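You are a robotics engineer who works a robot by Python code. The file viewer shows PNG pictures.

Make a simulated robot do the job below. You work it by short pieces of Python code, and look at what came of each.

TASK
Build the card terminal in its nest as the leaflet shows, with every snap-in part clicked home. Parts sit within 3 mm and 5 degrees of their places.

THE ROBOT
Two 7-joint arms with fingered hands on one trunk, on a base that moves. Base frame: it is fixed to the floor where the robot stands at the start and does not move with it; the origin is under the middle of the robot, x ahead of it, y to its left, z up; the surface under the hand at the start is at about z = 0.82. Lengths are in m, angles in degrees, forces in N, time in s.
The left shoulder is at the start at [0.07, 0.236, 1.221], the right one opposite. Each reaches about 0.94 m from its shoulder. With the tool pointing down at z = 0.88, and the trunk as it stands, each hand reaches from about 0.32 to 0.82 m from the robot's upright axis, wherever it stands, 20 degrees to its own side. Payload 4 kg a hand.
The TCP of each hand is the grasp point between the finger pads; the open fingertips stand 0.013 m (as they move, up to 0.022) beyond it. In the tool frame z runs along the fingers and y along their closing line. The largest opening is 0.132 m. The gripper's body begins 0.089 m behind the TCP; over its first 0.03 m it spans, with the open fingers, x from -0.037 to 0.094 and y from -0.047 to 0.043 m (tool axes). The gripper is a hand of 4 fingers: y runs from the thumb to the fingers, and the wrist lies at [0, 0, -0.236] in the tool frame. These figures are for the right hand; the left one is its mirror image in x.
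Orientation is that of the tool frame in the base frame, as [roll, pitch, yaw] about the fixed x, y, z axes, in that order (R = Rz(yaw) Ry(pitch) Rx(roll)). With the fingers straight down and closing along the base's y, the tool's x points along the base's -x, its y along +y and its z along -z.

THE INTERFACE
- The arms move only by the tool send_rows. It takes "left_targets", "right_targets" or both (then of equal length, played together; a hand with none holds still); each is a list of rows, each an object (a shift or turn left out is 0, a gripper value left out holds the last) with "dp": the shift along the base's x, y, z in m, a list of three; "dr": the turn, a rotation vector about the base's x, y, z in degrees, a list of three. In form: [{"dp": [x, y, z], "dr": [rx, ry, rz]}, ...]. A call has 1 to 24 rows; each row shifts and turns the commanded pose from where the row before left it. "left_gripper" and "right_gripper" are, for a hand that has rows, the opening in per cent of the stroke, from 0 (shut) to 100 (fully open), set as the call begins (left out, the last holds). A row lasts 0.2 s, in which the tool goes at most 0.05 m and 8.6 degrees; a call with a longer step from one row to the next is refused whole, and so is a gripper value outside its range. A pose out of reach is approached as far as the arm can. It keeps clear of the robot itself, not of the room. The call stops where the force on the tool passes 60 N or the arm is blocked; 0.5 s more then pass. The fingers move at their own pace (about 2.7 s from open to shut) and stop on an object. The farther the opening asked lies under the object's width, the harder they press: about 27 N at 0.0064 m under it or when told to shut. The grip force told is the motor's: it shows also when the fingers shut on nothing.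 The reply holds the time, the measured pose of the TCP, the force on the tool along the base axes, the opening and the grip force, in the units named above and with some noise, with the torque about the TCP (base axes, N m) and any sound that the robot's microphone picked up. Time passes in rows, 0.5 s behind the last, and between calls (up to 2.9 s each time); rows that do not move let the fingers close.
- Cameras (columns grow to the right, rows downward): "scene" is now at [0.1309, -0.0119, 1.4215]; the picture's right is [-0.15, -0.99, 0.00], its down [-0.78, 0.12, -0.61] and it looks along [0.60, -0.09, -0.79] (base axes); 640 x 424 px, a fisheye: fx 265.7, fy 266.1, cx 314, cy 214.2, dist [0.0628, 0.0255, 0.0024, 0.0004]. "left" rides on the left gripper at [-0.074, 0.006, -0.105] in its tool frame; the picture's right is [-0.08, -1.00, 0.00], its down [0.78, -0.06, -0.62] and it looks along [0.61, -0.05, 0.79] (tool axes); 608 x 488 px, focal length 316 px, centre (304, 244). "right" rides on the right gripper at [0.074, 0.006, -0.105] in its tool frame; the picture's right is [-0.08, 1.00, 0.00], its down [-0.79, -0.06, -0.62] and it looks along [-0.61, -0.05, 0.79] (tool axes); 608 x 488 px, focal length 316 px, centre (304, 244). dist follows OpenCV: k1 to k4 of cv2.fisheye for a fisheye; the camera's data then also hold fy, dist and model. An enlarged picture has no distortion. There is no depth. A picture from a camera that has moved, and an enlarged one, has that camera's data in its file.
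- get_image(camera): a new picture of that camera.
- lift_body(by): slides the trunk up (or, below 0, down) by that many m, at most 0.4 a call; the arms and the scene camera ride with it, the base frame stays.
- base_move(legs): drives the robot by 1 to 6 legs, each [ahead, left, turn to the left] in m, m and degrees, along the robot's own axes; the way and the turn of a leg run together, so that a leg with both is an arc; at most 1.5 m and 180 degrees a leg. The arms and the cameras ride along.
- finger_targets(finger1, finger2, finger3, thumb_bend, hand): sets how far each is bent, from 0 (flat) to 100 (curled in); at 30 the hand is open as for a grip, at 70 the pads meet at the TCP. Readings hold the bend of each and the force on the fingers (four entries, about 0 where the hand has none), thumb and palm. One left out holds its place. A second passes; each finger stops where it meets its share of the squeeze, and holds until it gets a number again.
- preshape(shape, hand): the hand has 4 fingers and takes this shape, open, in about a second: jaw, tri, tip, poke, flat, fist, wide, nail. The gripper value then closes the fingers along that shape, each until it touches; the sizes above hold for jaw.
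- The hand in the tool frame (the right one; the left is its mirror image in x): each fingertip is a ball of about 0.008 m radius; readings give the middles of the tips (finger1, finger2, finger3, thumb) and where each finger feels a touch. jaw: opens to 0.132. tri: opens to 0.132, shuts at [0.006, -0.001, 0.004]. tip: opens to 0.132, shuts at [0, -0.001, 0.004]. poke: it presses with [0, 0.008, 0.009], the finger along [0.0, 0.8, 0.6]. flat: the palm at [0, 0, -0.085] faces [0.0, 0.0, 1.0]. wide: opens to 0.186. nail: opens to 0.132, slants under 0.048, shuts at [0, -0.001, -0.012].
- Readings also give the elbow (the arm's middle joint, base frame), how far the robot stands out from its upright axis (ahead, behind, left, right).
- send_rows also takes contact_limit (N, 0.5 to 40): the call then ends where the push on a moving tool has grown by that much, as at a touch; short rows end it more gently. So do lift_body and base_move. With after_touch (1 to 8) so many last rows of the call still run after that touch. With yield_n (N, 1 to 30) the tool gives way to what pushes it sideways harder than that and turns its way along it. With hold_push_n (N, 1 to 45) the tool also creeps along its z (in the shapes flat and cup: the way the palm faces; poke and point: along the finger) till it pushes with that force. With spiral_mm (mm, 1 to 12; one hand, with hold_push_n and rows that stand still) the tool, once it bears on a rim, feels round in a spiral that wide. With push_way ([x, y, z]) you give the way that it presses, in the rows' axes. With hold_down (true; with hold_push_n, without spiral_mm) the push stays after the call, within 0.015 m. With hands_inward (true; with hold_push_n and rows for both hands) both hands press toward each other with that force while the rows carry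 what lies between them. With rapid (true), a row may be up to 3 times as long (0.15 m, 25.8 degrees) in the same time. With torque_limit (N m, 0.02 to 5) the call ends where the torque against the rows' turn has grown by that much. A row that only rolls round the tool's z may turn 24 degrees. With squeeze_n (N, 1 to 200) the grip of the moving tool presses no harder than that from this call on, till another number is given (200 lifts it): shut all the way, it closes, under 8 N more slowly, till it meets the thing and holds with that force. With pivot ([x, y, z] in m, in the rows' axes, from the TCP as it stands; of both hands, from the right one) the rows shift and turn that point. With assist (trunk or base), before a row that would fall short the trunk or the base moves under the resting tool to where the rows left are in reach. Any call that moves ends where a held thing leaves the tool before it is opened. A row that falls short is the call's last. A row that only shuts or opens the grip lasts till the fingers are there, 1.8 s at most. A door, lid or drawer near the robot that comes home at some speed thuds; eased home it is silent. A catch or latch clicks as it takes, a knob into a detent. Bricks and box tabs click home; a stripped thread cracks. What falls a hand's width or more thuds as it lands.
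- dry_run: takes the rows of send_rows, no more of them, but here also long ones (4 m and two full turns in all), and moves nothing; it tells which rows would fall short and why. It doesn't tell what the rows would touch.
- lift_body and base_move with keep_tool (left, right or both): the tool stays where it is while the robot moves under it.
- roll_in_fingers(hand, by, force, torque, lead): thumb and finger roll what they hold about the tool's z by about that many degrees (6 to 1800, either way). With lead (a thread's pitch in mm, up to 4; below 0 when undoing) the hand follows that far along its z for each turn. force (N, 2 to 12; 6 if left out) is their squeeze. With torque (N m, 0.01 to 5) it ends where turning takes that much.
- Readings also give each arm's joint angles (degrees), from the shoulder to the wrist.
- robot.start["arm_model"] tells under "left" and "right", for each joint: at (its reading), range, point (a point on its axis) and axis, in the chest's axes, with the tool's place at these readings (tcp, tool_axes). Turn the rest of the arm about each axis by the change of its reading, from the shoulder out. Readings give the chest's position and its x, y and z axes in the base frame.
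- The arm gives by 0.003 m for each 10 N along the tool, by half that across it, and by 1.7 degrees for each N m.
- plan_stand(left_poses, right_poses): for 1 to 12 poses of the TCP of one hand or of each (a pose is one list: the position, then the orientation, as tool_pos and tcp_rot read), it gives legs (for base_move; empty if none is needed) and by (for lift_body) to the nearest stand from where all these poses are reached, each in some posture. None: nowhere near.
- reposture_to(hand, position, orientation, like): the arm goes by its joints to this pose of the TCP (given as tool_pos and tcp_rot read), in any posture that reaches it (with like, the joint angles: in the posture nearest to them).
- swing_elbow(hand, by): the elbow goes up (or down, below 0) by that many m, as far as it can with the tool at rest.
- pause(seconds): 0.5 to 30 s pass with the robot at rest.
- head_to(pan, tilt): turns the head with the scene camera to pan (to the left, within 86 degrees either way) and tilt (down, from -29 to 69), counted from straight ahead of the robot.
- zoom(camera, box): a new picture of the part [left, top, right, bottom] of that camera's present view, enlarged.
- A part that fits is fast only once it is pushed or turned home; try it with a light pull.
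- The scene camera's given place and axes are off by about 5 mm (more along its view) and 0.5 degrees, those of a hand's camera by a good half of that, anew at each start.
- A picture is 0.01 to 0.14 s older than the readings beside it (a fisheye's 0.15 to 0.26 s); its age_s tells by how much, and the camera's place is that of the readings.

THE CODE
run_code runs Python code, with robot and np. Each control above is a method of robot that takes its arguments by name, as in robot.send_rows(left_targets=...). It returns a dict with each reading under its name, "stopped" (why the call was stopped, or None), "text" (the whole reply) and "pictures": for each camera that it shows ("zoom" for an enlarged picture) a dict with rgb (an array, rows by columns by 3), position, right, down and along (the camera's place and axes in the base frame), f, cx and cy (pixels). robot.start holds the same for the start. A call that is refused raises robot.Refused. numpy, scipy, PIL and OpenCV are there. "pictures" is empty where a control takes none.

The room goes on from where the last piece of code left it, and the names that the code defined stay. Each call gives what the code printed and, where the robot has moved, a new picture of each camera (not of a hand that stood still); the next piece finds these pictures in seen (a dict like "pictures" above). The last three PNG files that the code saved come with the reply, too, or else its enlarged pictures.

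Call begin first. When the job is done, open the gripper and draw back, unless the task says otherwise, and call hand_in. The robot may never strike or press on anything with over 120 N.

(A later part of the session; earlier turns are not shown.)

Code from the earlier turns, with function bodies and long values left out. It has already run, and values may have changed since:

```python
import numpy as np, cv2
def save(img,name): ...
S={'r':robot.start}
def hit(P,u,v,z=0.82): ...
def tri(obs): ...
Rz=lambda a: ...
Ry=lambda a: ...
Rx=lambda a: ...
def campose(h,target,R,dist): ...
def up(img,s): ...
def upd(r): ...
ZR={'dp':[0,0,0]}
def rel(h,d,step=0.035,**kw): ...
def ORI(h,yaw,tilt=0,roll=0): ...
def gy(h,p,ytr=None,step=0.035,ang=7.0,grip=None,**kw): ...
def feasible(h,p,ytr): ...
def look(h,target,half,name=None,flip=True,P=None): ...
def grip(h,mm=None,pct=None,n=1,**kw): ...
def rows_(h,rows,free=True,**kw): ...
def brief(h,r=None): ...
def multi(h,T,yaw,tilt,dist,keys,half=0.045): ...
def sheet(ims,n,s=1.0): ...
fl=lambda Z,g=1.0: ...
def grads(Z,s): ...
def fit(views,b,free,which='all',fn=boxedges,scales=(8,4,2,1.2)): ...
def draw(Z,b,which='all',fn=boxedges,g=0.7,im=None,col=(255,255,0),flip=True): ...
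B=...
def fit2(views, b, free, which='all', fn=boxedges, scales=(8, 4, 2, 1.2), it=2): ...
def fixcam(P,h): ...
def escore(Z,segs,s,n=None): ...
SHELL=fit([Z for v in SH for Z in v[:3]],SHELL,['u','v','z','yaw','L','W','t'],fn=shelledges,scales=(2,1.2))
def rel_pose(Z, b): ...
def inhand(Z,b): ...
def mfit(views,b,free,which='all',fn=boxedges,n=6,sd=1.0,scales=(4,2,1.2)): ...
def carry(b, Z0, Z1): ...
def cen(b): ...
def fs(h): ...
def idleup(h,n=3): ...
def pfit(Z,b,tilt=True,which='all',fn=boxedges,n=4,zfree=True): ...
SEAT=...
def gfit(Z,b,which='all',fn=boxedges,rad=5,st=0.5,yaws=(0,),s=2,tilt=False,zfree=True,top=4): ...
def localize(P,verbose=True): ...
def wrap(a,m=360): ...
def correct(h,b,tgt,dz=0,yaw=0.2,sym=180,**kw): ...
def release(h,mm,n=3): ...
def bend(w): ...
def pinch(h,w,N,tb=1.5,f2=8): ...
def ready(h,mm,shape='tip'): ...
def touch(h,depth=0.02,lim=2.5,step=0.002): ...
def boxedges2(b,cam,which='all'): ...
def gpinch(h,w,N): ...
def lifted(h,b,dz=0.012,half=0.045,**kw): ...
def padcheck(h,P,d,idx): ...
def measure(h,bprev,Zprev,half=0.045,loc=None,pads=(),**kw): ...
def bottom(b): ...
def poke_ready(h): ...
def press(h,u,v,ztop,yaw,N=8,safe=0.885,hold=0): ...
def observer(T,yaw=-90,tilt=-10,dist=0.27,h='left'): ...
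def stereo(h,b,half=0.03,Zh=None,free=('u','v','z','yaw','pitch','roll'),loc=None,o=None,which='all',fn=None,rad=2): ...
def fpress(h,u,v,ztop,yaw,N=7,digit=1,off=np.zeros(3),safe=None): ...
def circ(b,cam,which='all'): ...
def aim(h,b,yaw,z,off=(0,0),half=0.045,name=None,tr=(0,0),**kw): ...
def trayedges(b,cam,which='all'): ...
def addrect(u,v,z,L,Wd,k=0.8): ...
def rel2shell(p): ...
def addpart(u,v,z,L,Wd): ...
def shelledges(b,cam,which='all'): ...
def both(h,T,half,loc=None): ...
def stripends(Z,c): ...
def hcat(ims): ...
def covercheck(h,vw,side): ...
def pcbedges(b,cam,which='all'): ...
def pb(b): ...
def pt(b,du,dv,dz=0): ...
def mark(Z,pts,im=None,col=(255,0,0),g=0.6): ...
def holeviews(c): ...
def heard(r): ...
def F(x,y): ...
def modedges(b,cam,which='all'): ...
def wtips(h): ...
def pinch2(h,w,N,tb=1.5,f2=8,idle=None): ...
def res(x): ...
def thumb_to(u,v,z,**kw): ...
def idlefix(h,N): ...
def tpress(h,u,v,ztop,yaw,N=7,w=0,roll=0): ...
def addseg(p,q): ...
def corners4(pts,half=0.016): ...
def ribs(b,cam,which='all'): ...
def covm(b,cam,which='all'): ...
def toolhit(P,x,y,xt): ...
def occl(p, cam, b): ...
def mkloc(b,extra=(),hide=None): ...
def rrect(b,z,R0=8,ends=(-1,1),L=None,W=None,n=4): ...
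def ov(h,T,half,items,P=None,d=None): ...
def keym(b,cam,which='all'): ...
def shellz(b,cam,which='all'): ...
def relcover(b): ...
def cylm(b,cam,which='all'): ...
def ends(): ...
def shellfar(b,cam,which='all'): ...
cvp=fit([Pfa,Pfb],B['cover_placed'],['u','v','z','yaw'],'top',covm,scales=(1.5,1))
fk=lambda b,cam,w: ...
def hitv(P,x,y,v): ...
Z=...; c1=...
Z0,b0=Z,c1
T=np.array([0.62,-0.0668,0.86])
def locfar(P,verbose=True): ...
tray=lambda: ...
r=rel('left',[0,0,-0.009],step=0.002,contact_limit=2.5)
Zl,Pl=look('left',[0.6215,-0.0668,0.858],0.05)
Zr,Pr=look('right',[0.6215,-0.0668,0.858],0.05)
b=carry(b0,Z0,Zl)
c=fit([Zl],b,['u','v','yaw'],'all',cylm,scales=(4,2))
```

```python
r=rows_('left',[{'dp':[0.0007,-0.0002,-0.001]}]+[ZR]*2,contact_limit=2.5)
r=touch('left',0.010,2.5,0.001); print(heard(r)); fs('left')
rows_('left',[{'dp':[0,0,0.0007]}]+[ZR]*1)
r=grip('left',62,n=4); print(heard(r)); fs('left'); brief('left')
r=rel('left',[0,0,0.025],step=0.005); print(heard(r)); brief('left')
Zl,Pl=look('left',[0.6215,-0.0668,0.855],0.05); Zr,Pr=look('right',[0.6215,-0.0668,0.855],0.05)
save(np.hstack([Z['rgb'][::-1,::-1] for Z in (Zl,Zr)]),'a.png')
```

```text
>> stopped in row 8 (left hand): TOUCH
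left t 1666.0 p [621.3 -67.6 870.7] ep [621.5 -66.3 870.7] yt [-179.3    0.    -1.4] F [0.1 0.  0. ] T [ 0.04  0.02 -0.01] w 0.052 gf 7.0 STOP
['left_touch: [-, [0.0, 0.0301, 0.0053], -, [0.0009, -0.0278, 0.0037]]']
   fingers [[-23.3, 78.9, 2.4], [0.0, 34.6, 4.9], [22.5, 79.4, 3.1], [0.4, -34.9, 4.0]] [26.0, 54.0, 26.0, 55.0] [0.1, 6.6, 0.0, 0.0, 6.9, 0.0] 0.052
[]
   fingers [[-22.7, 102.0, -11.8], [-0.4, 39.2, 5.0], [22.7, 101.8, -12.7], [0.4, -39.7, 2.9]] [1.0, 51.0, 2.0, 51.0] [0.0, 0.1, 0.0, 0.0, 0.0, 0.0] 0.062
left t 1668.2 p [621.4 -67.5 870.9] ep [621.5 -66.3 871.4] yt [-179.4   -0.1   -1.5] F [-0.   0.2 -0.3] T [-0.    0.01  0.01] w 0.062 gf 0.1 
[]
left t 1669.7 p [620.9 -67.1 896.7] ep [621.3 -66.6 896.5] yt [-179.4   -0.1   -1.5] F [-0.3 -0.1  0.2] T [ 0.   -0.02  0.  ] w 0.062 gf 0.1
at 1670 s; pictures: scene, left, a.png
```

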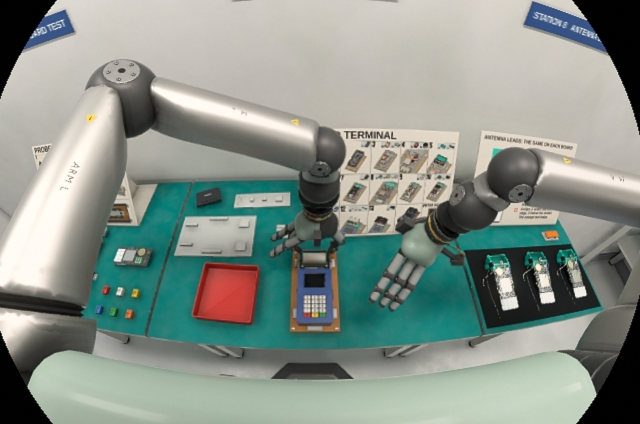

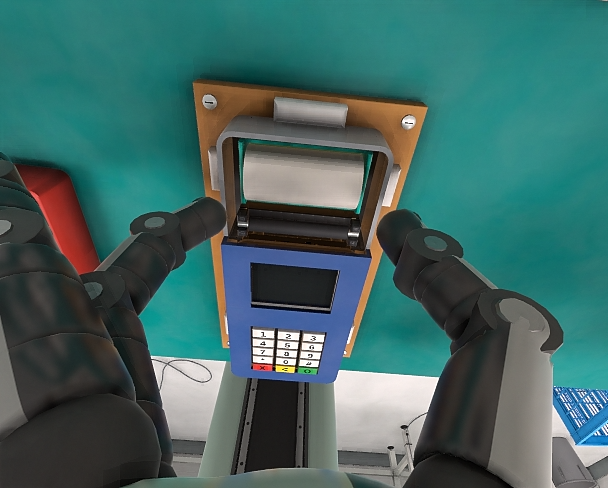

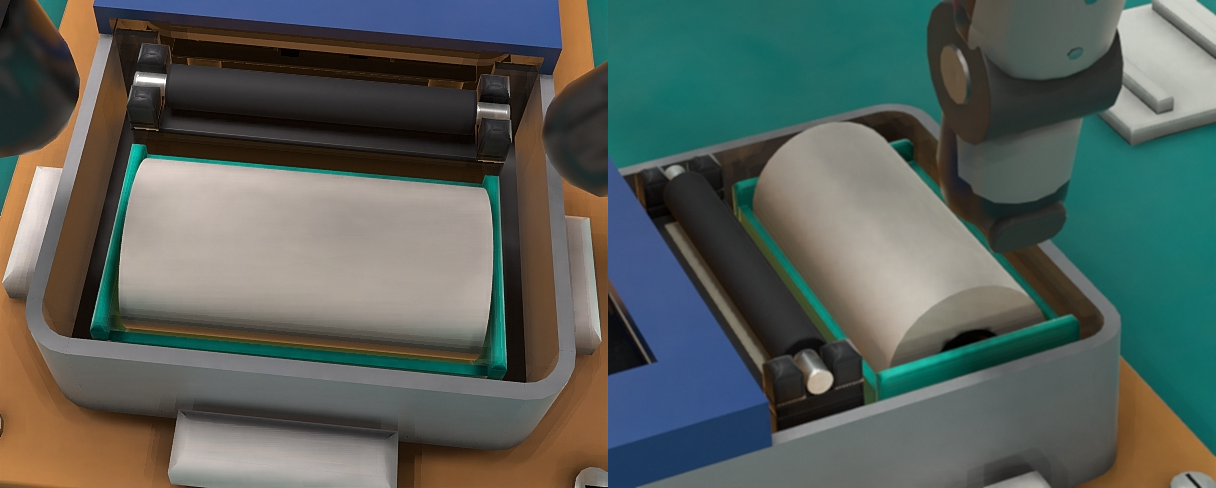

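```python
gy('right',[0.56,-0.25,0.99],[90,-5])
ok=tpress('left',621.4,-66.4,864,-180,N=10,w=7,roll=-1); print('roll',ok)
ok=tpress('left',553.5,-66.8,860,-180,N=13,w=7,roll=-1); print('display',ok)
ok=tpress('left',487.5,-66.7,866,-180,N=13,w=7,roll=-1); print('keypad',ok) if feasible('left',[0.4875,-0.0667,0.88],[-180,0,0])[0] else None
ready('left',90,'tip')
Zr,Pr=look('right',[0.545,-0.0668,0.855],0.12,'a.png')
```

```text
fingers [[-23.2, 100.2, -10.5], [-0.2, 11.6, 5.6], [23.0, 103.0, -12.1], [-0.1, -14.2, 4.1]] [3.0, 68.0, 1.0, 68.0] [0.1, 0.0, 0.0, 0.0, 0.0, 0.0] 0.0077
   >> stopped in row 9 (left hand): TOUCH
left t 1677.8 p [622.7 -66.3 876.8] ep [621.5 -66.2 876.8] yt [-179.8   -0.1   -1.1] F [-0.9 -0.2  1.1] T [-0.    0.03  0.01] w 0.0076 gf 0.1 STOP
['left_touch: [-, -, -, [0.001, -0.0148, 0.0154]]']
left t 1679.3 p [622.8 -69.3 876.1] ep [621.5 -66.2 876.1] yt [-180.4    0.2   -0.5] F [ 0.1 -0.8 12. ] T [-0.19  0.02  0.03] w 0.0063 gf 0.1 
['left_touch: [-, -, -, [0.0022, -0.0133, 0.0136]]']
roll False
   >> stopped in row 5 (left hand): TOUCH
left t 1685.4 p [552.1 -67.7 875.8] ep [553.5 -67.  875.8] yt [-179.9    0.    -0.9] F [0.6 0.9 0.9] T [-0.02 -0.    0.02] w 0.0075 gf 0.1 STOP
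[]
left t 1686.7 p [552.8 -69.3 873.5] ep [553.5 -67.  873.5] yt [-179.9    0.2   -0.6] F [ 0.5 -0.4 15. ] T [-0.09  0.07 -0.07] w 0.0063 gf 0.1 
['left_touch: [-, [0.0004, 0.0097, 0.0136], -, [0.001, -0.0137, 0.014]]']
display False
   >> stopped in row 5 (left hand): TOUCH
left t 1692.3 p [487.6 -66.6 880.7] ep [487.1 -66.8 880.7] yt [-180.2    0.    -1.2] F [-0.9 -0.1  0.6] T [-0.01 -0.02  0.02] w 0.0056 gf 0.1 STOP
[]
left t 1693.5 p [486.8 -70.2 878.2] ep [487.1 -66.8 878.2] yt [-180.2    0.1   -0.7] F [-0.1 -1.1 10.5] T [-0.14  0.02 -0.02] w 0.0088 gf 0.1 
['left_touch: [-, -, -, [0.0003, -0.0128, 0.0148]]']
keypad False
   fingers [[-23.2, 100.2, -10.5], [0.2, 52.6, 5.5], [23.0, 103.0, -12.1], [0.0, -54.7, 3.6]] [3.0, 43.0, 1.0, 44.0] [0.0, 0.0, 0.1, 0.0, 0.1, 0.1] 0.0878
at 1698 s; pictures: scene, right, left, a.png
```

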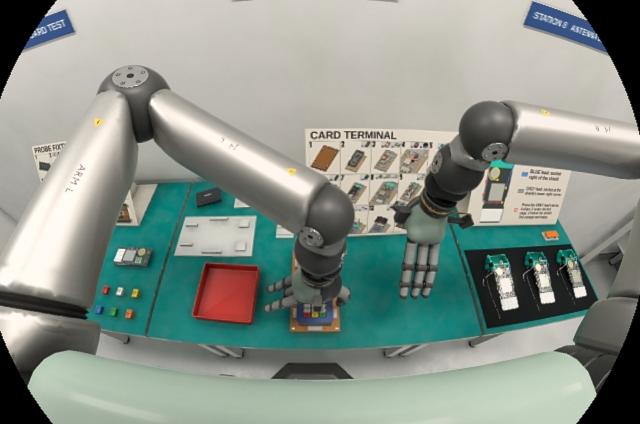

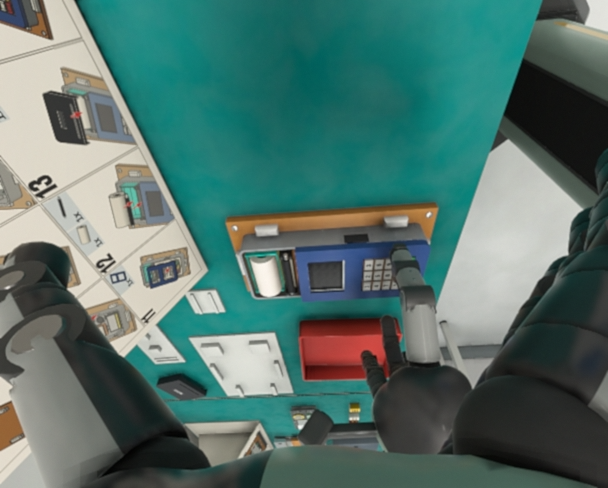

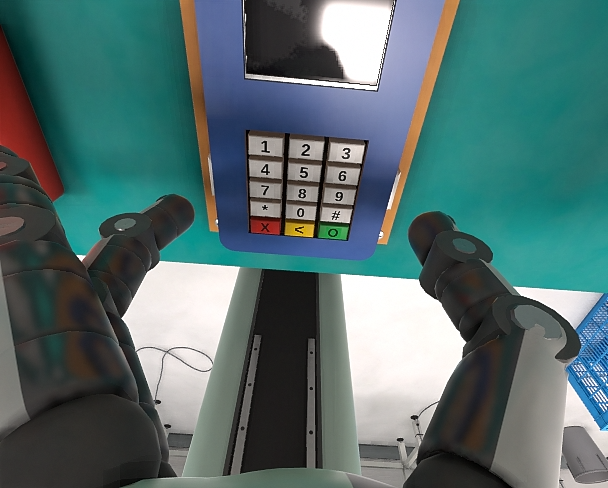

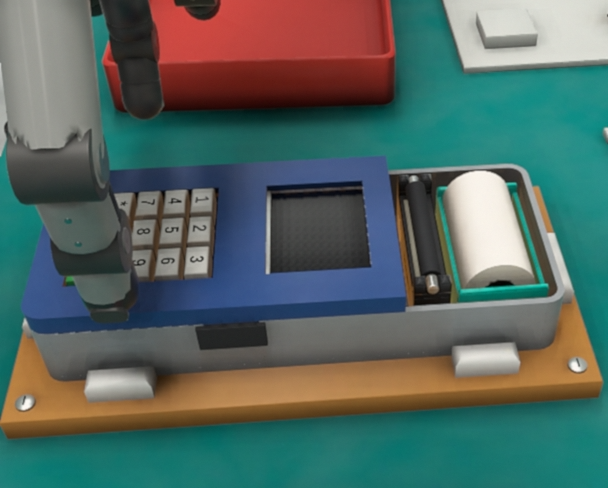

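```python
gy('left',[0.52,-0.03,0.94],[-150,0,0])
gy('left',[0.62,0.10,0.95],[-80,0,0])
gy('left',[0.72,0.22,0.94],[-20,0,0])
T=np.array([0.85,0.28,0.83])
observer(T,15,-10,0.21,'left')
Z1,P1=look('left',T,0.062,'a.png')
gy('left',[0.80,0.29,0.92],[-30,0,0])
ok=observer(T,-70,-10,0.21,'left')
Z2,P2=look('left',T,0.062,'b.png')
```

```text
observer [0.789 0.259 0.881] True
observer [0.824 0.339 0.881] True
at 1710 s; pictures: scene, left, a.png, b.png
```

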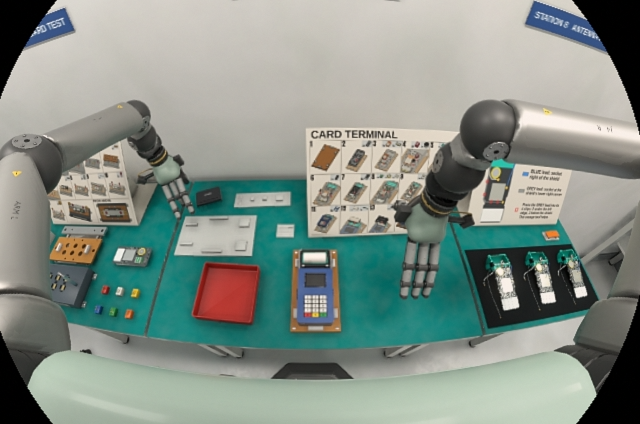

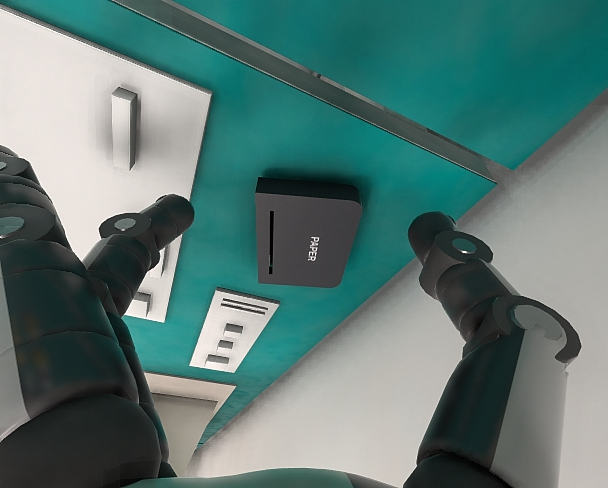

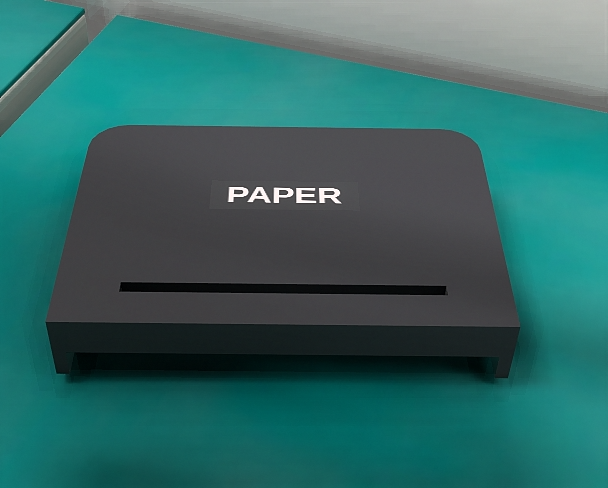

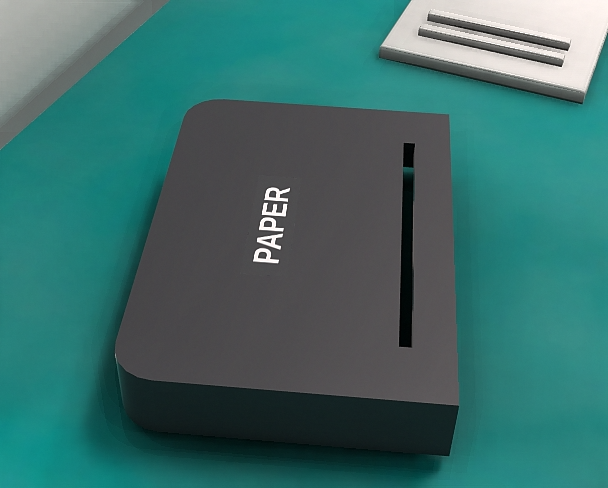

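```python
pairs={'NL':((47,322),(459,405)),'NR':((520,327),(449,114)),'NLb':((57,373),(450,456)),'sL':((120,291),(411,347)),'sLf':((121,282),(399,347)),'sR':((447,295),(414,143)),'sRf':((446,286),(404,143))}
Q={}
for k,(a,b) in pairs.items():
    t=tri([(Z1,*F(*a)),(Z2,*F(*b))]); Q[k]=t[0]*1000; print(k,t)
e=Q['NL']-Q['NR']; yaw=np.degrees(np.arctan2(e[1],e[0]))-90; zt=(Q['NL'][2]+Q['NR'][2])/2; m=(Q['NL']+Q['NR'])/2
far=hit(Z1,*F(290,127),zt/1000)*1000; ax=Rz(yaw)@[1,0,0]; L=(far-m)@ax; print(yaw,np.linalg.norm(e),L, ((Q['sL']+Q['sRf'])/2-m)@ax)
ld=dict(u=m[0]+ax[0]*L/2,v=m[1]+ax[1]*L/2,z=zt,yaw=yaw,L=L,W=np.linalg.norm(e),H=Q['NL'][2]-Q['NLb'][2],s0=((Q['sL']+Q['sRf'])/2-m)@ax-L/2,sL=np.linalg.norm(Q['sL']-Q['sLf']),sW=np.linalg.norm(Q['sL']-Q['sR']))
def lidm(b,cam,which='all'):
    R=Rz(b['yaw'])@Ry(b.get('pitch',0))@Rx(b.get('roll',0)); c=np.array([b['u'],b['v'],b['z']]); out=[]
    X=lambda x,y,z=0:(c+R@[x,y,z])/1000
    L,W,H=b['L'],b['W'],b['H']; cl=R.T@(np.array(cam)*1000-c)
    for s in (-1,1):
        for a,e in ((-L/2+2,-2),(-2,L/2-9)):
            out.append((X(a,s*W/2),X(e,s*W/2)))
            if s*cl[1]>W/2+15 and which=='all': out.append((X(a,s*W/2,-H),X(e,s*W/2,-H)))
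        for a,e in ((-W/2+9,0),(0,W/2-9)): out.append((X(s*L/2,a),X(s*L/2,e)))
        out.append((X(b['s0']+s*b['sL']/2,-.45*b['sW']),X(b['s0']+s*b['sL']/2,.45*b['sW'])))
    return out
ld=fit([Z1,Z2],ld,['u','v','z','yaw'],'top',lidm,scales=(4,2)); ld=fit([Z1,Z2],ld,['u','v','L','W','s0','sL'],'top',lidm,scales=(3,2)); ld=fit([Z1,Z2],ld,['H','z','pitch','roll'],'all',lidm,scales=(3,2))
print({k:round(float(v),2) for k,v in ld.items()})
save(np.hstack([draw(Z,ld,'all',lidm) for Z in (Z1,Z2)]),'a.png')
g=lambda Z:(255*(np.clip(Z['rgb'][::-1,::-1]/255*2.2,0,1))**0.7).astype(np.uint8)
save(np.hstack([up(g(Z1)[300:400,30:180],4),up(g(Z1)[300:400,400:550],4)]),'b.png')
```

```text
NL (array([0.8066, 0.3127, 0.8371]), [[0.1, -0.1], [0.1, 0.1]])
NR (array([0.8347, 0.2337, 0.8371]), [[0.1, -0.2], [0.1, 0.2]])
NLb (array([0.8065, 0.3129, 0.8234]), [[0.3, -0.3], [0.3, 0.3]])
sL (array([0.8182, 0.3041, 0.8371]), [[-0.1, 0.1], [-0.1, -0.2]])
sLf (array([0.8201, 0.305 , 0.8372]), [[0.3, -0.3], [0.3, 0.4]])
sR (array([0.838 , 0.2477, 0.8371]), [[-0.0, 0.0], [-0.0, -0.0]])
sRf (array([0.8401, 0.2485, 0.8371]), [[0.4, -0.6], [0.3, 0.5]])
19.564140320266077 83.84053096390612 59.69488938883587 9.016998788109978
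{'u': 848.62, 'v': 283.32, 'z': 837.29, 'yaw': 19.56, 'L': 59.4, 'W': 84.06, 'H': 13.69, 's0': -20.67, 'sL': 2.29, 'sW': 59.81, 'score': 28.64, 'pitch': -0.14, 'roll': 0.11}
at 1710 s; pictures: a.png, b.png
```

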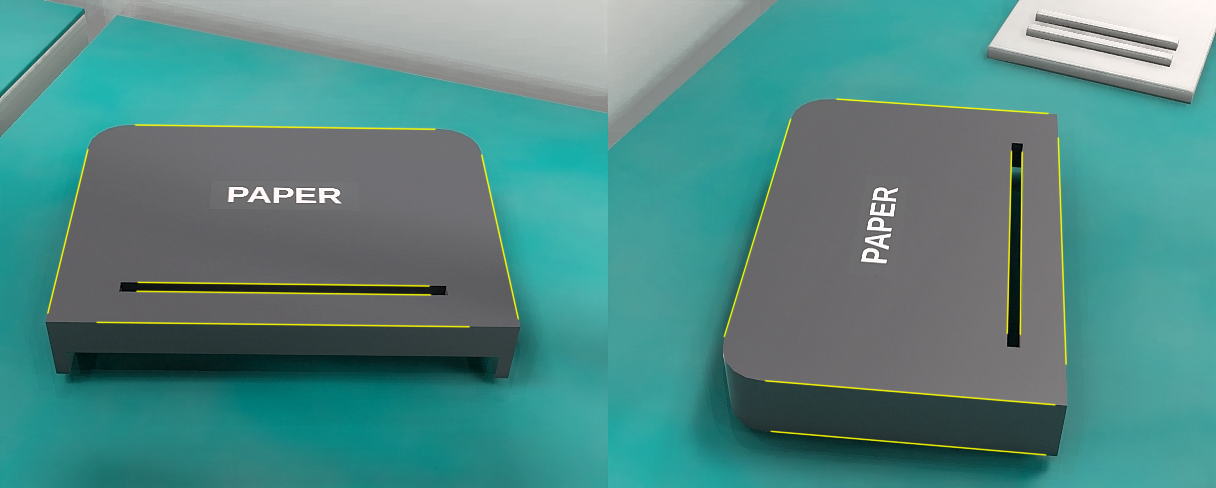

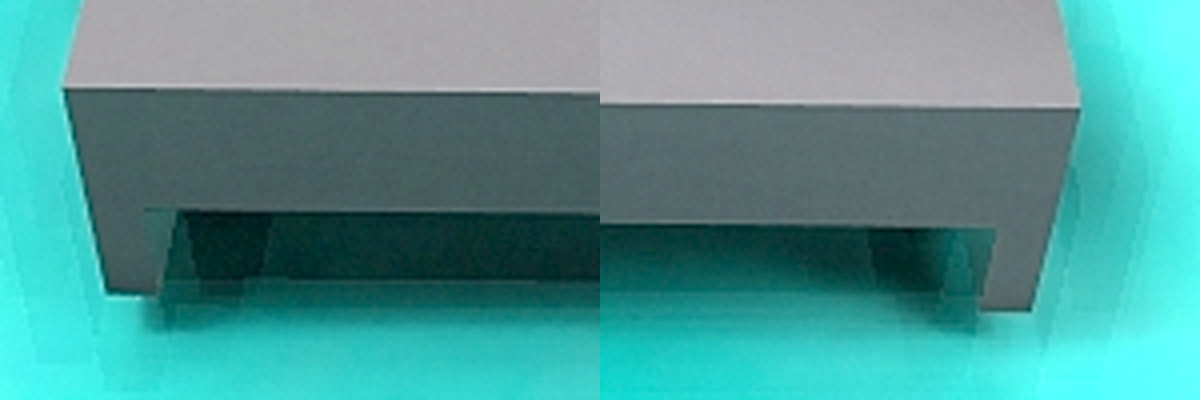

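```python
B['lid']=ld
G=pt(ld,-2,0,0)
print(feasible('left',[G[0],G[1],0.8365],[19.6,0,0]))
gy('left',[0.82,0.30,0.91],[-20,0,0])
gy('left',[G[0],G[1],0.885],[19.6,0,-1],step=0.015)
upd(robot.preshape(shape='jaw',hand='left')); grip('left',94,n=4); fs('left')
gy('left',[G[0],G[1],0.860],[19.6,0,-1],step=0.008,contact_limit=3); brief('left')
Z,P=look('left',pt(ld,0,0,0),0.062)
c=fit([Z],ld,['u','v','yaw'],'top',lidm,scales=(4,2)); print(pb(c),inhand(Z,c)); print(wtips('left'))
save(draw(Z,c,'top',lidm),'a.png')
```

```text
(True, 'every row is in reach')
   fingers [[-22.9, 54.2, 4.5], [-0.6, 55.5, 5.3], [22.8, 54.9, 4.9], [0.8, -56.0, 4.0]] [42.0, 42.0, 42.0, 42.0] [0.0, 0.1, 0.0, 0.1, 0.0, 0.1] 0.0929
left t 1719.3 p [846.7 282.5 860.1] ep [846.7 282.6 860. ] yt [19.4  0.1 -1.3] F [0.2 0.3 0.6] T [-0.    0.01  0.  ] w 0.0929 gf 0.0 
{'u': 848.82, 'v': 282.96, 'z': 837.29, 'yaw': 19.59, 's0': -20.67, 'sL': 2.29, 'sW': 59.81, 'score': 27.23, 'pitch': -0.14, 'roll': 0.11} [ 2.5434 -0.0825 22.5619]
[[843.2 223.8 856.8]
 [864.6 230.  856. ]
 [886.5 238.3 856.3]
 [828.9 335.6 854.8]]
at 1719 s; pictures: scene, left, a.png
```

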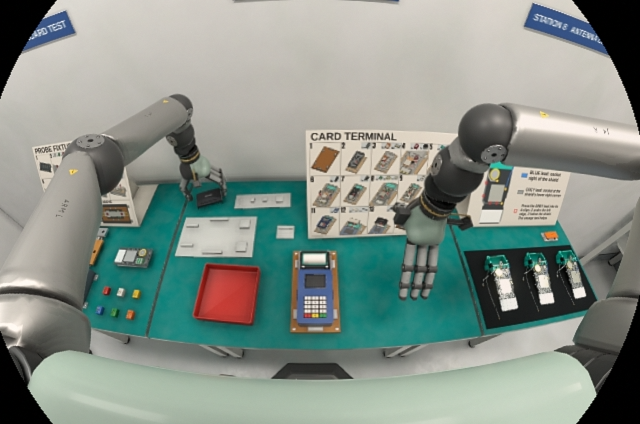

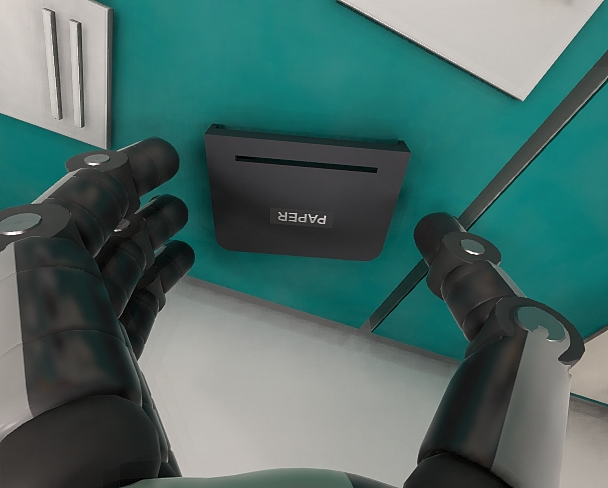

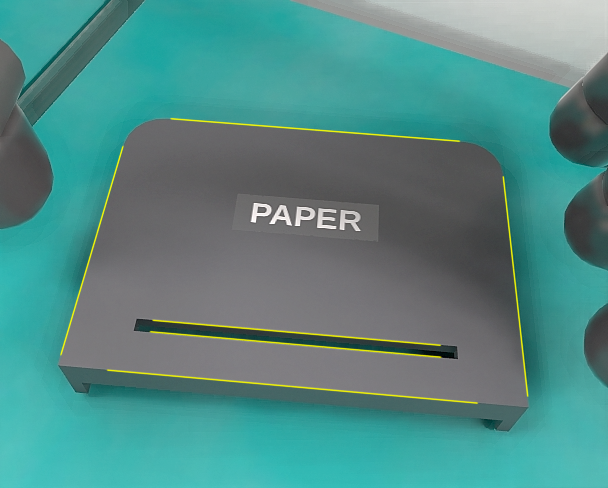

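```python
G=pt(c,-2.5,0.3,0)
r=gy('left',[G[0],G[1],0.8368],[19.6,0,-1],step=0.004,contact_limit=3); brief('left'); print(wtips('left'))
r=rows_('left',[ZR]*7,left_gripper=72/132*100,squeeze_n=10); brief('left'); fs('left'); print(heard(r))
if S['r']['left_gripper_force']<8:
    r=rows_('left',[ZR]*3); brief('left'); fs('left'); print(heard(r))
Z0,P=look('left',pt(c,0,0,0),0.062)
c0=fit([Z0],c,['u','v','yaw'],'top',lidm,scales=(6,4,2)); print(pb(c0),inhand(Z0,c0))
r=rel('left',[0,0,0.010],step=0.003); brief('left'); fs('left'); print(heard(r))
Z,P=look('left',pt(c,0,0,10),0.062)
c1=fit([Z],carry(c0,Z0,Z),['u','v','z','yaw','pitch','roll'],'top',lidm,scales=(4,2)); print(pb(c1),inhand(Z,c1))
save(draw(Z,c1,'top',lidm),'a.png')
```

```text
left t 1721.1 p [846.7 281.1 836.1] ep [846.4 282.2 836.7] yt [20.   0.1 -0.7] F [ 0.5 -0.2 -0.3] T [-0.02 -0.02  0.  ] w 0.0929 gf 0.1 
[[843.5 223.3 832.9]
 [864.9 229.7 832. ]
 [886.6 238.3 832.4]
 [828.  335.  832. ]]
left t 1723.1 p [846.8 281.  836.2] ep [846.4 282.2 836.7] yt [19.9  0.1 -0.7] F [-0.4  0.   0.6] T [-0.02  0.01 -0.03] w 0.0773 gf 10.2 
   fingers [[-23.1, 46.0, 5.4], [0.1, 46.7, 5.0], [22.8, 45.9, 5.0], [-0.4, -51.0, 3.5]] [47.0, 47.0, 47.0, 46.0] [3.0, 2.9, 3.4, 0.0, 9.1, 0.1] 0.0773
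['left_touch: [[-0.0224, 0.0407, 0.0049], [-0.0004, 0.0403, 0.0053], [0.0229, 0.0401, 0.0051], [0.0002, -0.0446, 0.0027]]']
{'u': 847.68, 'v': 284.95, 'z': 837.29, 'yaw': 20.02, 's0': -20.67, 'sL': 2.29, 'sW': 59.81, 'score': 27.16, 'pitch': -0.14, 'roll': 0.11} [ 2.292  -2.0858 -1.3359]
left t 1724.4 p [847.7 282.8 846.5] ep [846.6 282.3 846.6] yt [19.9  0.1 -0.7] F [-0.1  0.9 -1.4] T [ 0.01 -0.02  0.04] w 0.0773 gf 10.2 
   fingers [[-23.1, 46.0, 5.4], [0.1, 46.7, 5.0], [22.8, 45.9, 5.0], [-0.4, -51.0, 3.5]] [47.0, 47.0, 47.0, 46.0] [2.9, 2.7, 3.5, 0.0, 9.1, 0.1] 0.0773
['left_touch: [[-0.0234, 0.04, 0.004], [0.0004, 0.0396, 0.0053], [0.0235, 0.0396, 0.0051], [0.0006, -0.0435, 0.0032]]']
{'u': 848.24, 'v': 285.36, 'z': 847.17, 'yaw': 19.84, 's0': -20.67, 'sL': 2.29, 'sW': 59.81, 'score': 27.59, 'pitch': 0.02, 'roll': -0.22} [ 2.6385 -2.1515 -0.7237]
at 1724 s; pictures: scene, left, a.png
```

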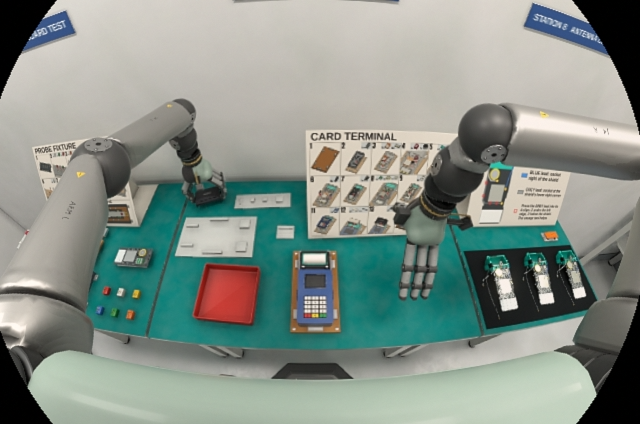

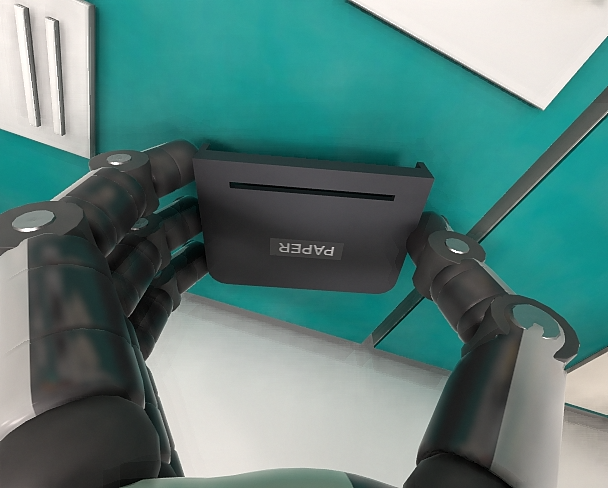

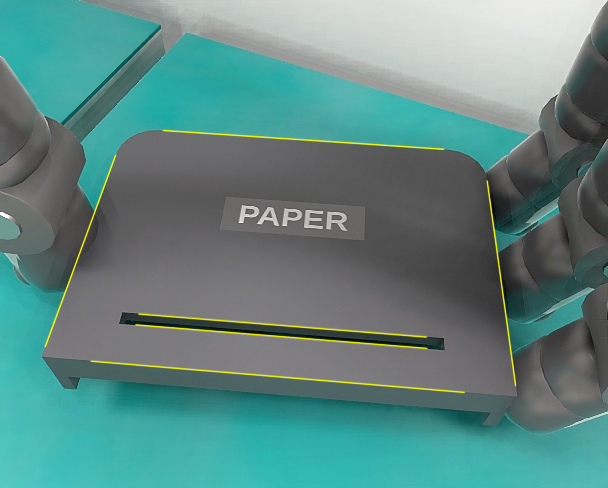

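```python
Z0,b0=Z,c1
SEAT['lid']=(613.9,-66.55)
gy('left',[0.835,0.275,0.90],[19.6,0,-0.7],step=0.012)
gy('left',[0.63,0.09,0.91],[5,0,-0.7],step=0.025)
gy('left',[0.6113,-0.0687,0.90],[0.3,0,-0.7],step=0.02); brief('left'); fs('left')
T=np.array([0.612,-0.0668,0.865])
for yaw,tilt,dist in [(90,-28,0.34),(85,-28,0.34),(80,-25,0.34)]:
    p=campose('right',T,ORI('right',yaw,tilt),dist); ok=feasible('right',p,[yaw,tilt]); print(yaw,tilt,p.round(3),ok[0])
    if ok[0]: gy('right',p,[yaw,tilt],step=0.02); break
r=gy('left',[0.6118,-0.0687,0.882],[0.3,0,-0.7],step=0.004,contact_limit=2.5); brief('left')
Zl,Pl=look('left',[0.595,-0.0668,0.872],0.065); Zr,Pr=look('right',[0.612,-0.10,0.865],0.05)
save(np.hstack([Z['rgb'][::-1,::-1] for Z in (Zl,Zr)]),'a.png')
```

```text
left t 1733.0 p [612.1 -67.9 898.2] ep [611.7 -68.3 899.2] yt [ 0.2  0.2 -0.8] F [0.9 0.2 0. ] T [-0.01 -0.    0.02] w 0.0773 gf 10.2 
   fingers [[-23.1, 46.0, 5.4], [0.1, 46.7, 5.0], [22.8, 45.9, 5.0], [-0.4, -51.0, 3.5]] [47.0, 47.0, 47.0, 46.0] [2.9, 2.7, 3.4, 0.1, 9.2, 0.1] 0.0773
90 -28 [ 0.601 -0.262  0.947] True
left t 1735.9 p [612.6 -69.  882.5] ep [612.1 -68.8 882.2] yt [ 0.3 -0.3 -0.7] F [ 0.  -0.3 -0.1] T [-0.    0.03 -0.01] w 0.0772 gf 9.7
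at 1736 s; pictures: scene, right, left, a.png
```

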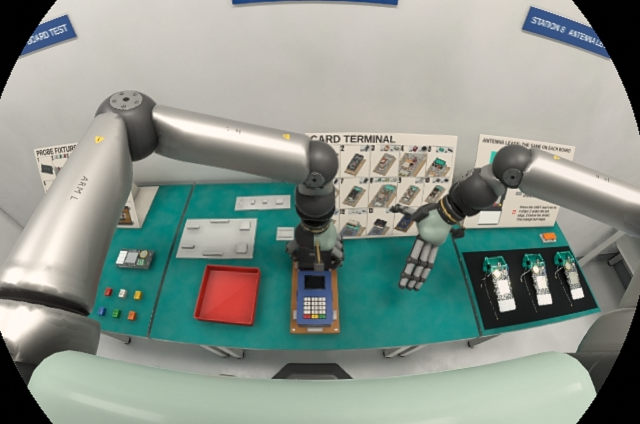

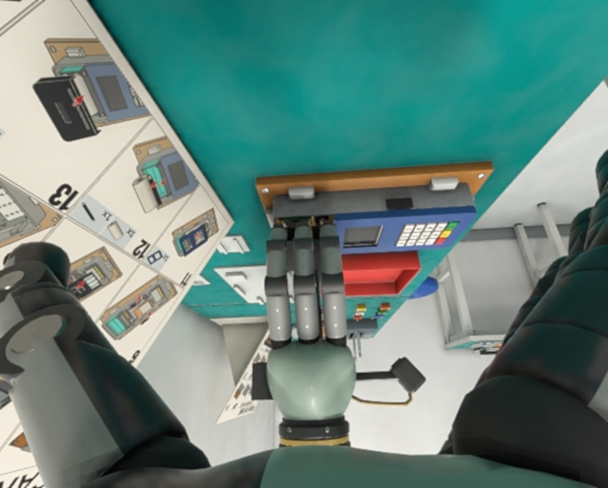

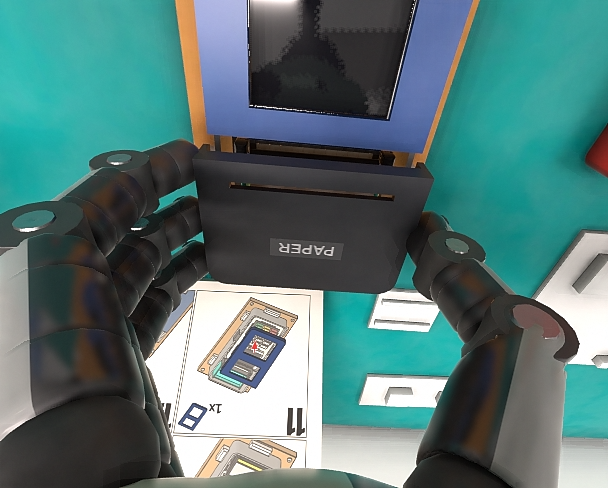

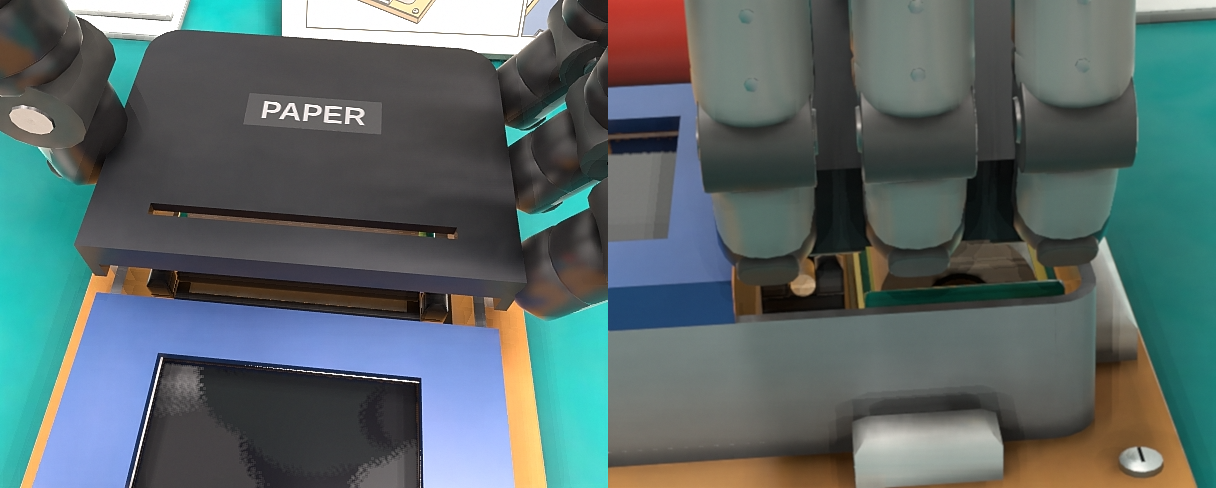

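```python
def lidm2(b,cam,which='all'):
    out=lidm(b,cam,'top'); L,W,H=b['L'],b['W'],b['H']
    for s in (-1,1):
        out.append((pt(b,-L/2,s*W/2,-1),pt(b,-L/2,s*W/2,-H+1)))
    return out
def covfar(b,cam,which='all'):
    out=[]; L,W=136.3,84.2
    for s in (-1,1):
        out+= [(pt(b,25,s*W/2),pt(b,45,s*W/2)),(pt(b,45,s*W/2),pt(b,L/2-2,s*W/2)),(pt(b,L/2,s*2),pt(b,L/2,s*20)),(pt(b,L/2,s*20),pt(b,L/2,s*40))]
        out+= [(pt(b,25,s*26.05),pt(b,55,s*26.05))]
    out+=[(pt(b,57.3,-22),pt(b,57.3,22))]
    return out
CV=dict(u=515.7,v=-66.9,z=863.2,yaw=0.2)
def rellid():
    Zl,Pl=look('left',[0.592,-0.0668,0.870],0.065)
    b=carry(b0,Z0,Zl); c=fit([Zl],b,['u','v','yaw'],'top',lidm2,scales=(4,2))
    k=gfit(Zl,CV,fn=covfar,rad=2.5,s=3,top=3,zfree=True)
    print('lid',{q:round(float(c[q]),2) for q in('u','v','z','yaw','pitch','roll','score')}); print('cover',pb(k))
    R=Rz(k['yaw']); e=R.T@(pt(c,-c['L']/2,0,-c['H'])-pt(k,136.3/2,0,0))*1000
    print('lid front-bottom minus cover far-top edge',e.round(2),'dyaw',round(c['yaw']-k['yaw'],2))
    save(np.hstack([Zl['rgb'][::-1,::-1],draw(Zl,c,'top',lambda b,cam,w:lidm2(b,cam)+covfar(k,cam))]),'a.png')
    ims=[look('left',pt(k,68,s*40,0),0.013,P=Pl)[0]['rgb'][::-1,::-1] for s in (1,-1)]
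    save((255*(np.hstack(ims)/255)**0.7).astype(np.uint8),'b.png')
    return e,c['yaw']-k['yaw']
e,dy=rellid()
r=rel('left',[0,0,-0.0045],step=0.002,contact_limit=2.5); brief('left')
e,dy=rellid()
```

```text
lid {'u': 614.98, 'v': -66.46, 'z': 883.19, 'yaw': 0.18, 'pitch': -0.25, 'roll': -0.15, 'score': 27.78}
cover {'u': 515.33, 'v': -66.28, 'z': 864.31, 'yaw': 0.1, 'score': 32.96}
lid front-bottom minus cover far-top edge [ 1.86 -0.44  5.06] dyaw 0.08
left t 1737.1 p [613.  -69.6 878.1] ep [612.3 -69.  877.8] yt [ 0.3 -0.2 -0.7] F [ 0.3  0.2 -1. ] T [-0.01 -0.    0.  ] w 0.0772 gf 9.8 
lid {'u': 615.17, 'v': -66.93, 'z': 878.46, 'yaw': 0.44, 'pitch': -0.1, 'roll': -0.09, 'score': 26.82}
cover {'u': 515.4, 'v': -65.82, 'z': 863.89, 'yaw': -0.12, 'score': 34.18}
lid front-bottom minus cover far-top edge [ 1.95 -1.21  0.83] dyaw 0.57
at 1737 s; pictures: scene, left, a.png, b.png
```

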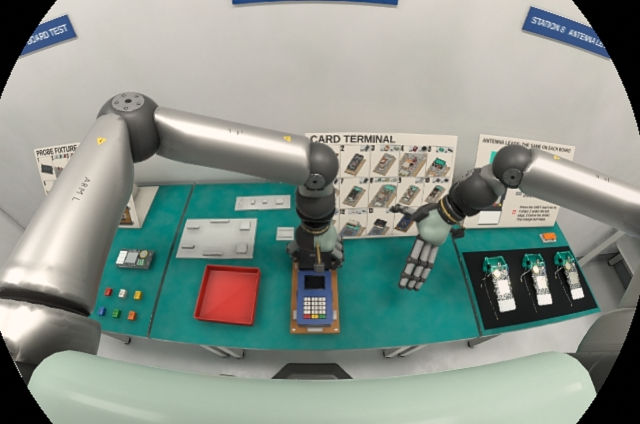

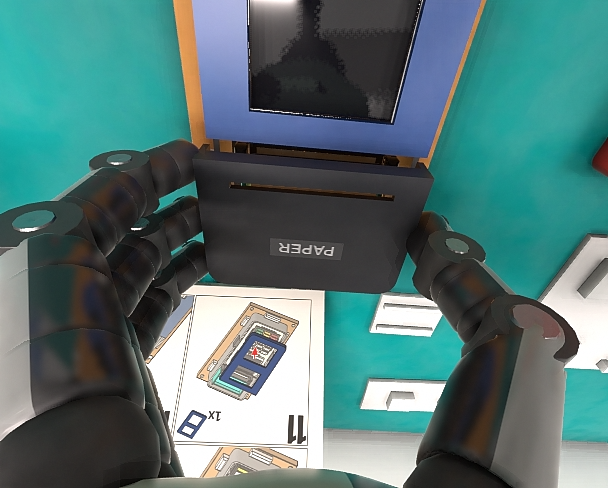

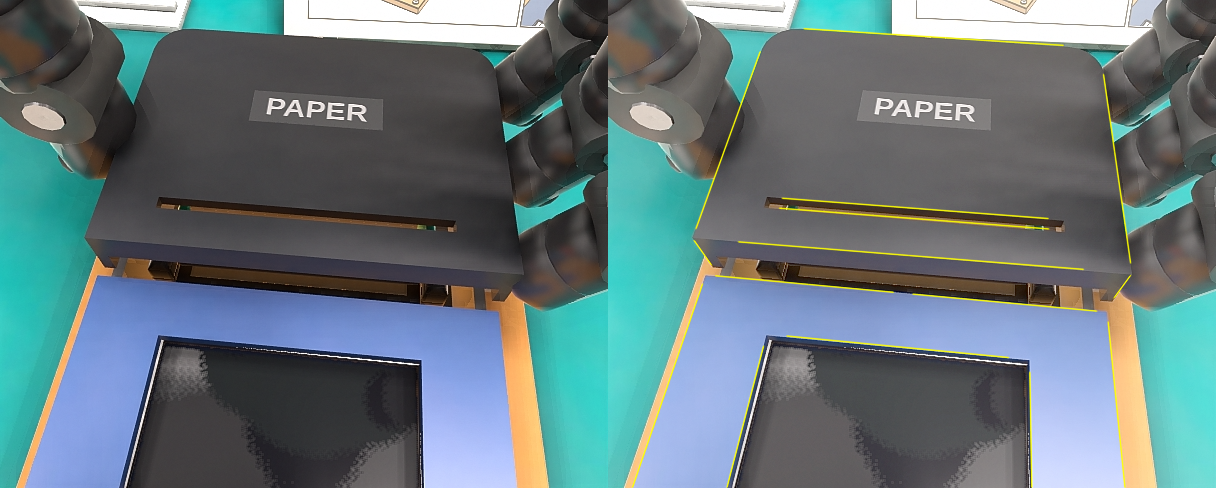

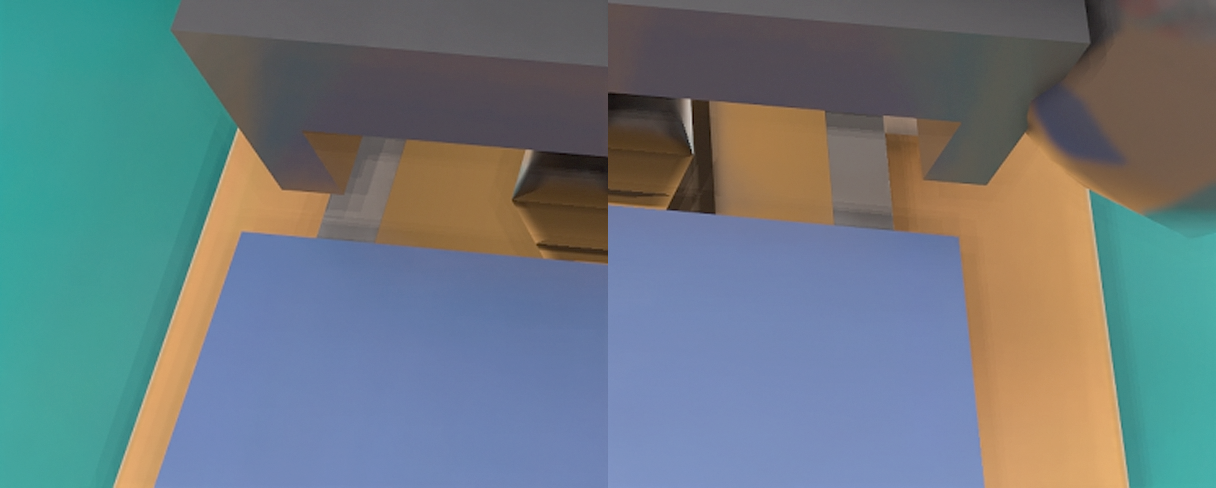

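```python
r=rows_('left',[{'dp':[-0.0011,0.0012,0]},{'dp':[0,0,-0.0012]},{'dp':[0,0,-0.0012]}]+[ZR]*2,contact_limit=2.5); brief('left')
e,dy=rellid()
```

```text
left t 1738.3 p [610.7 -67.2 875.2] ep [611.1 -67.7 875.3] yt [ 0.3 -0.2 -0.7] F [ 0.6 -0.7 -0.4] T [0.03 0.   0.04] w 0.0772 gf 9.7 
lid {'u': 613.73, 'v': -65.34, 'z': 875.77, 'yaw': 0.08, 'pitch': -0.23, 'roll': -0.11, 'score': 23.27}
cover {'u': 515.54, 'v': -67.01, 'z': 863.33, 'yaw': 0.07, 'score': 33.76}
lid front-bottom minus cover far-top edge [ 0.4   1.51 -1.37] dyaw 0.01
at 1738 s; pictures: scene, a.png, b.png
```

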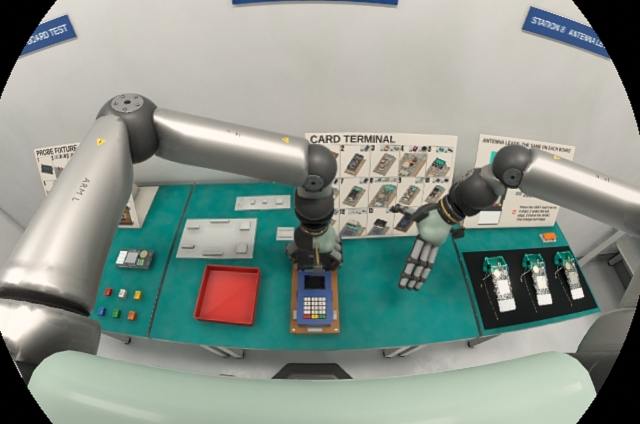

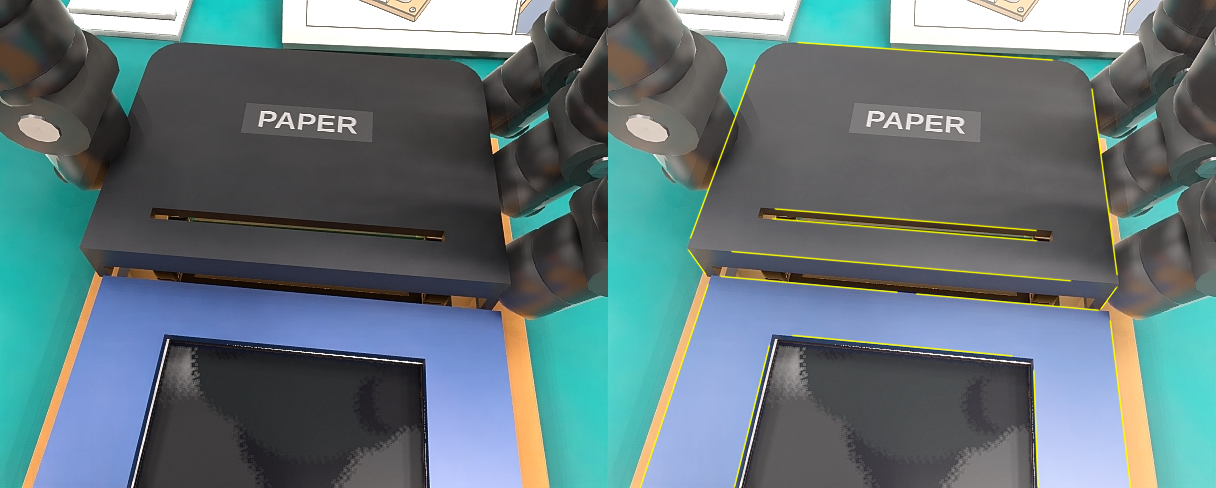

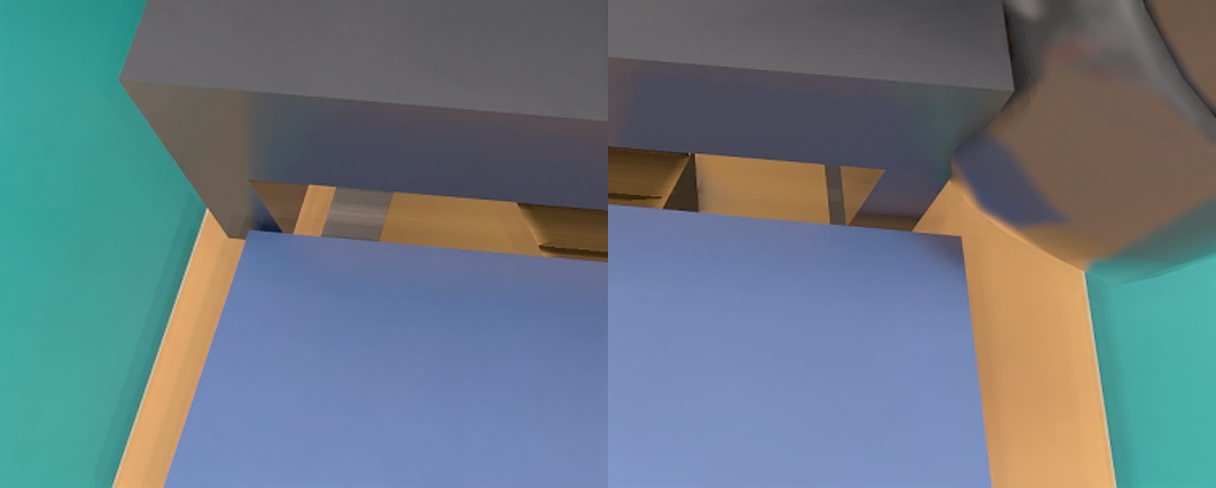

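```python
r=rows_('left',[{'dp':[0.0001,-0.0008,0]}]+[ZR]*3); brief('left')
e,dy=rellid()
```

```text
left t 1739.2 p [611.4 -67.9 875.7] ep [611.2 -68.5 875.3] yt [ 0.3 -0.2 -0.8] F [ 0.5 -0.3  0.5] T [ 0.   -0.01  0.  ] w 0.0772 gf 10.3 
lid {'u': 613.91, 'v': -65.98, 'z': 876.19, 'yaw': 0.18, 'pitch': -0.23, 'roll': -0.18, 'score': 23.58}
cover {'u': 515.55, 'v': -66.27, 'z': 863.46, 'yaw': 0.13, 'score': 34.22}
lid front-bottom minus cover far-top edge [ 0.57 -0.   -1.08] dyaw 0.05
at 1739 s; pictures: scene, a.png, b.png
```

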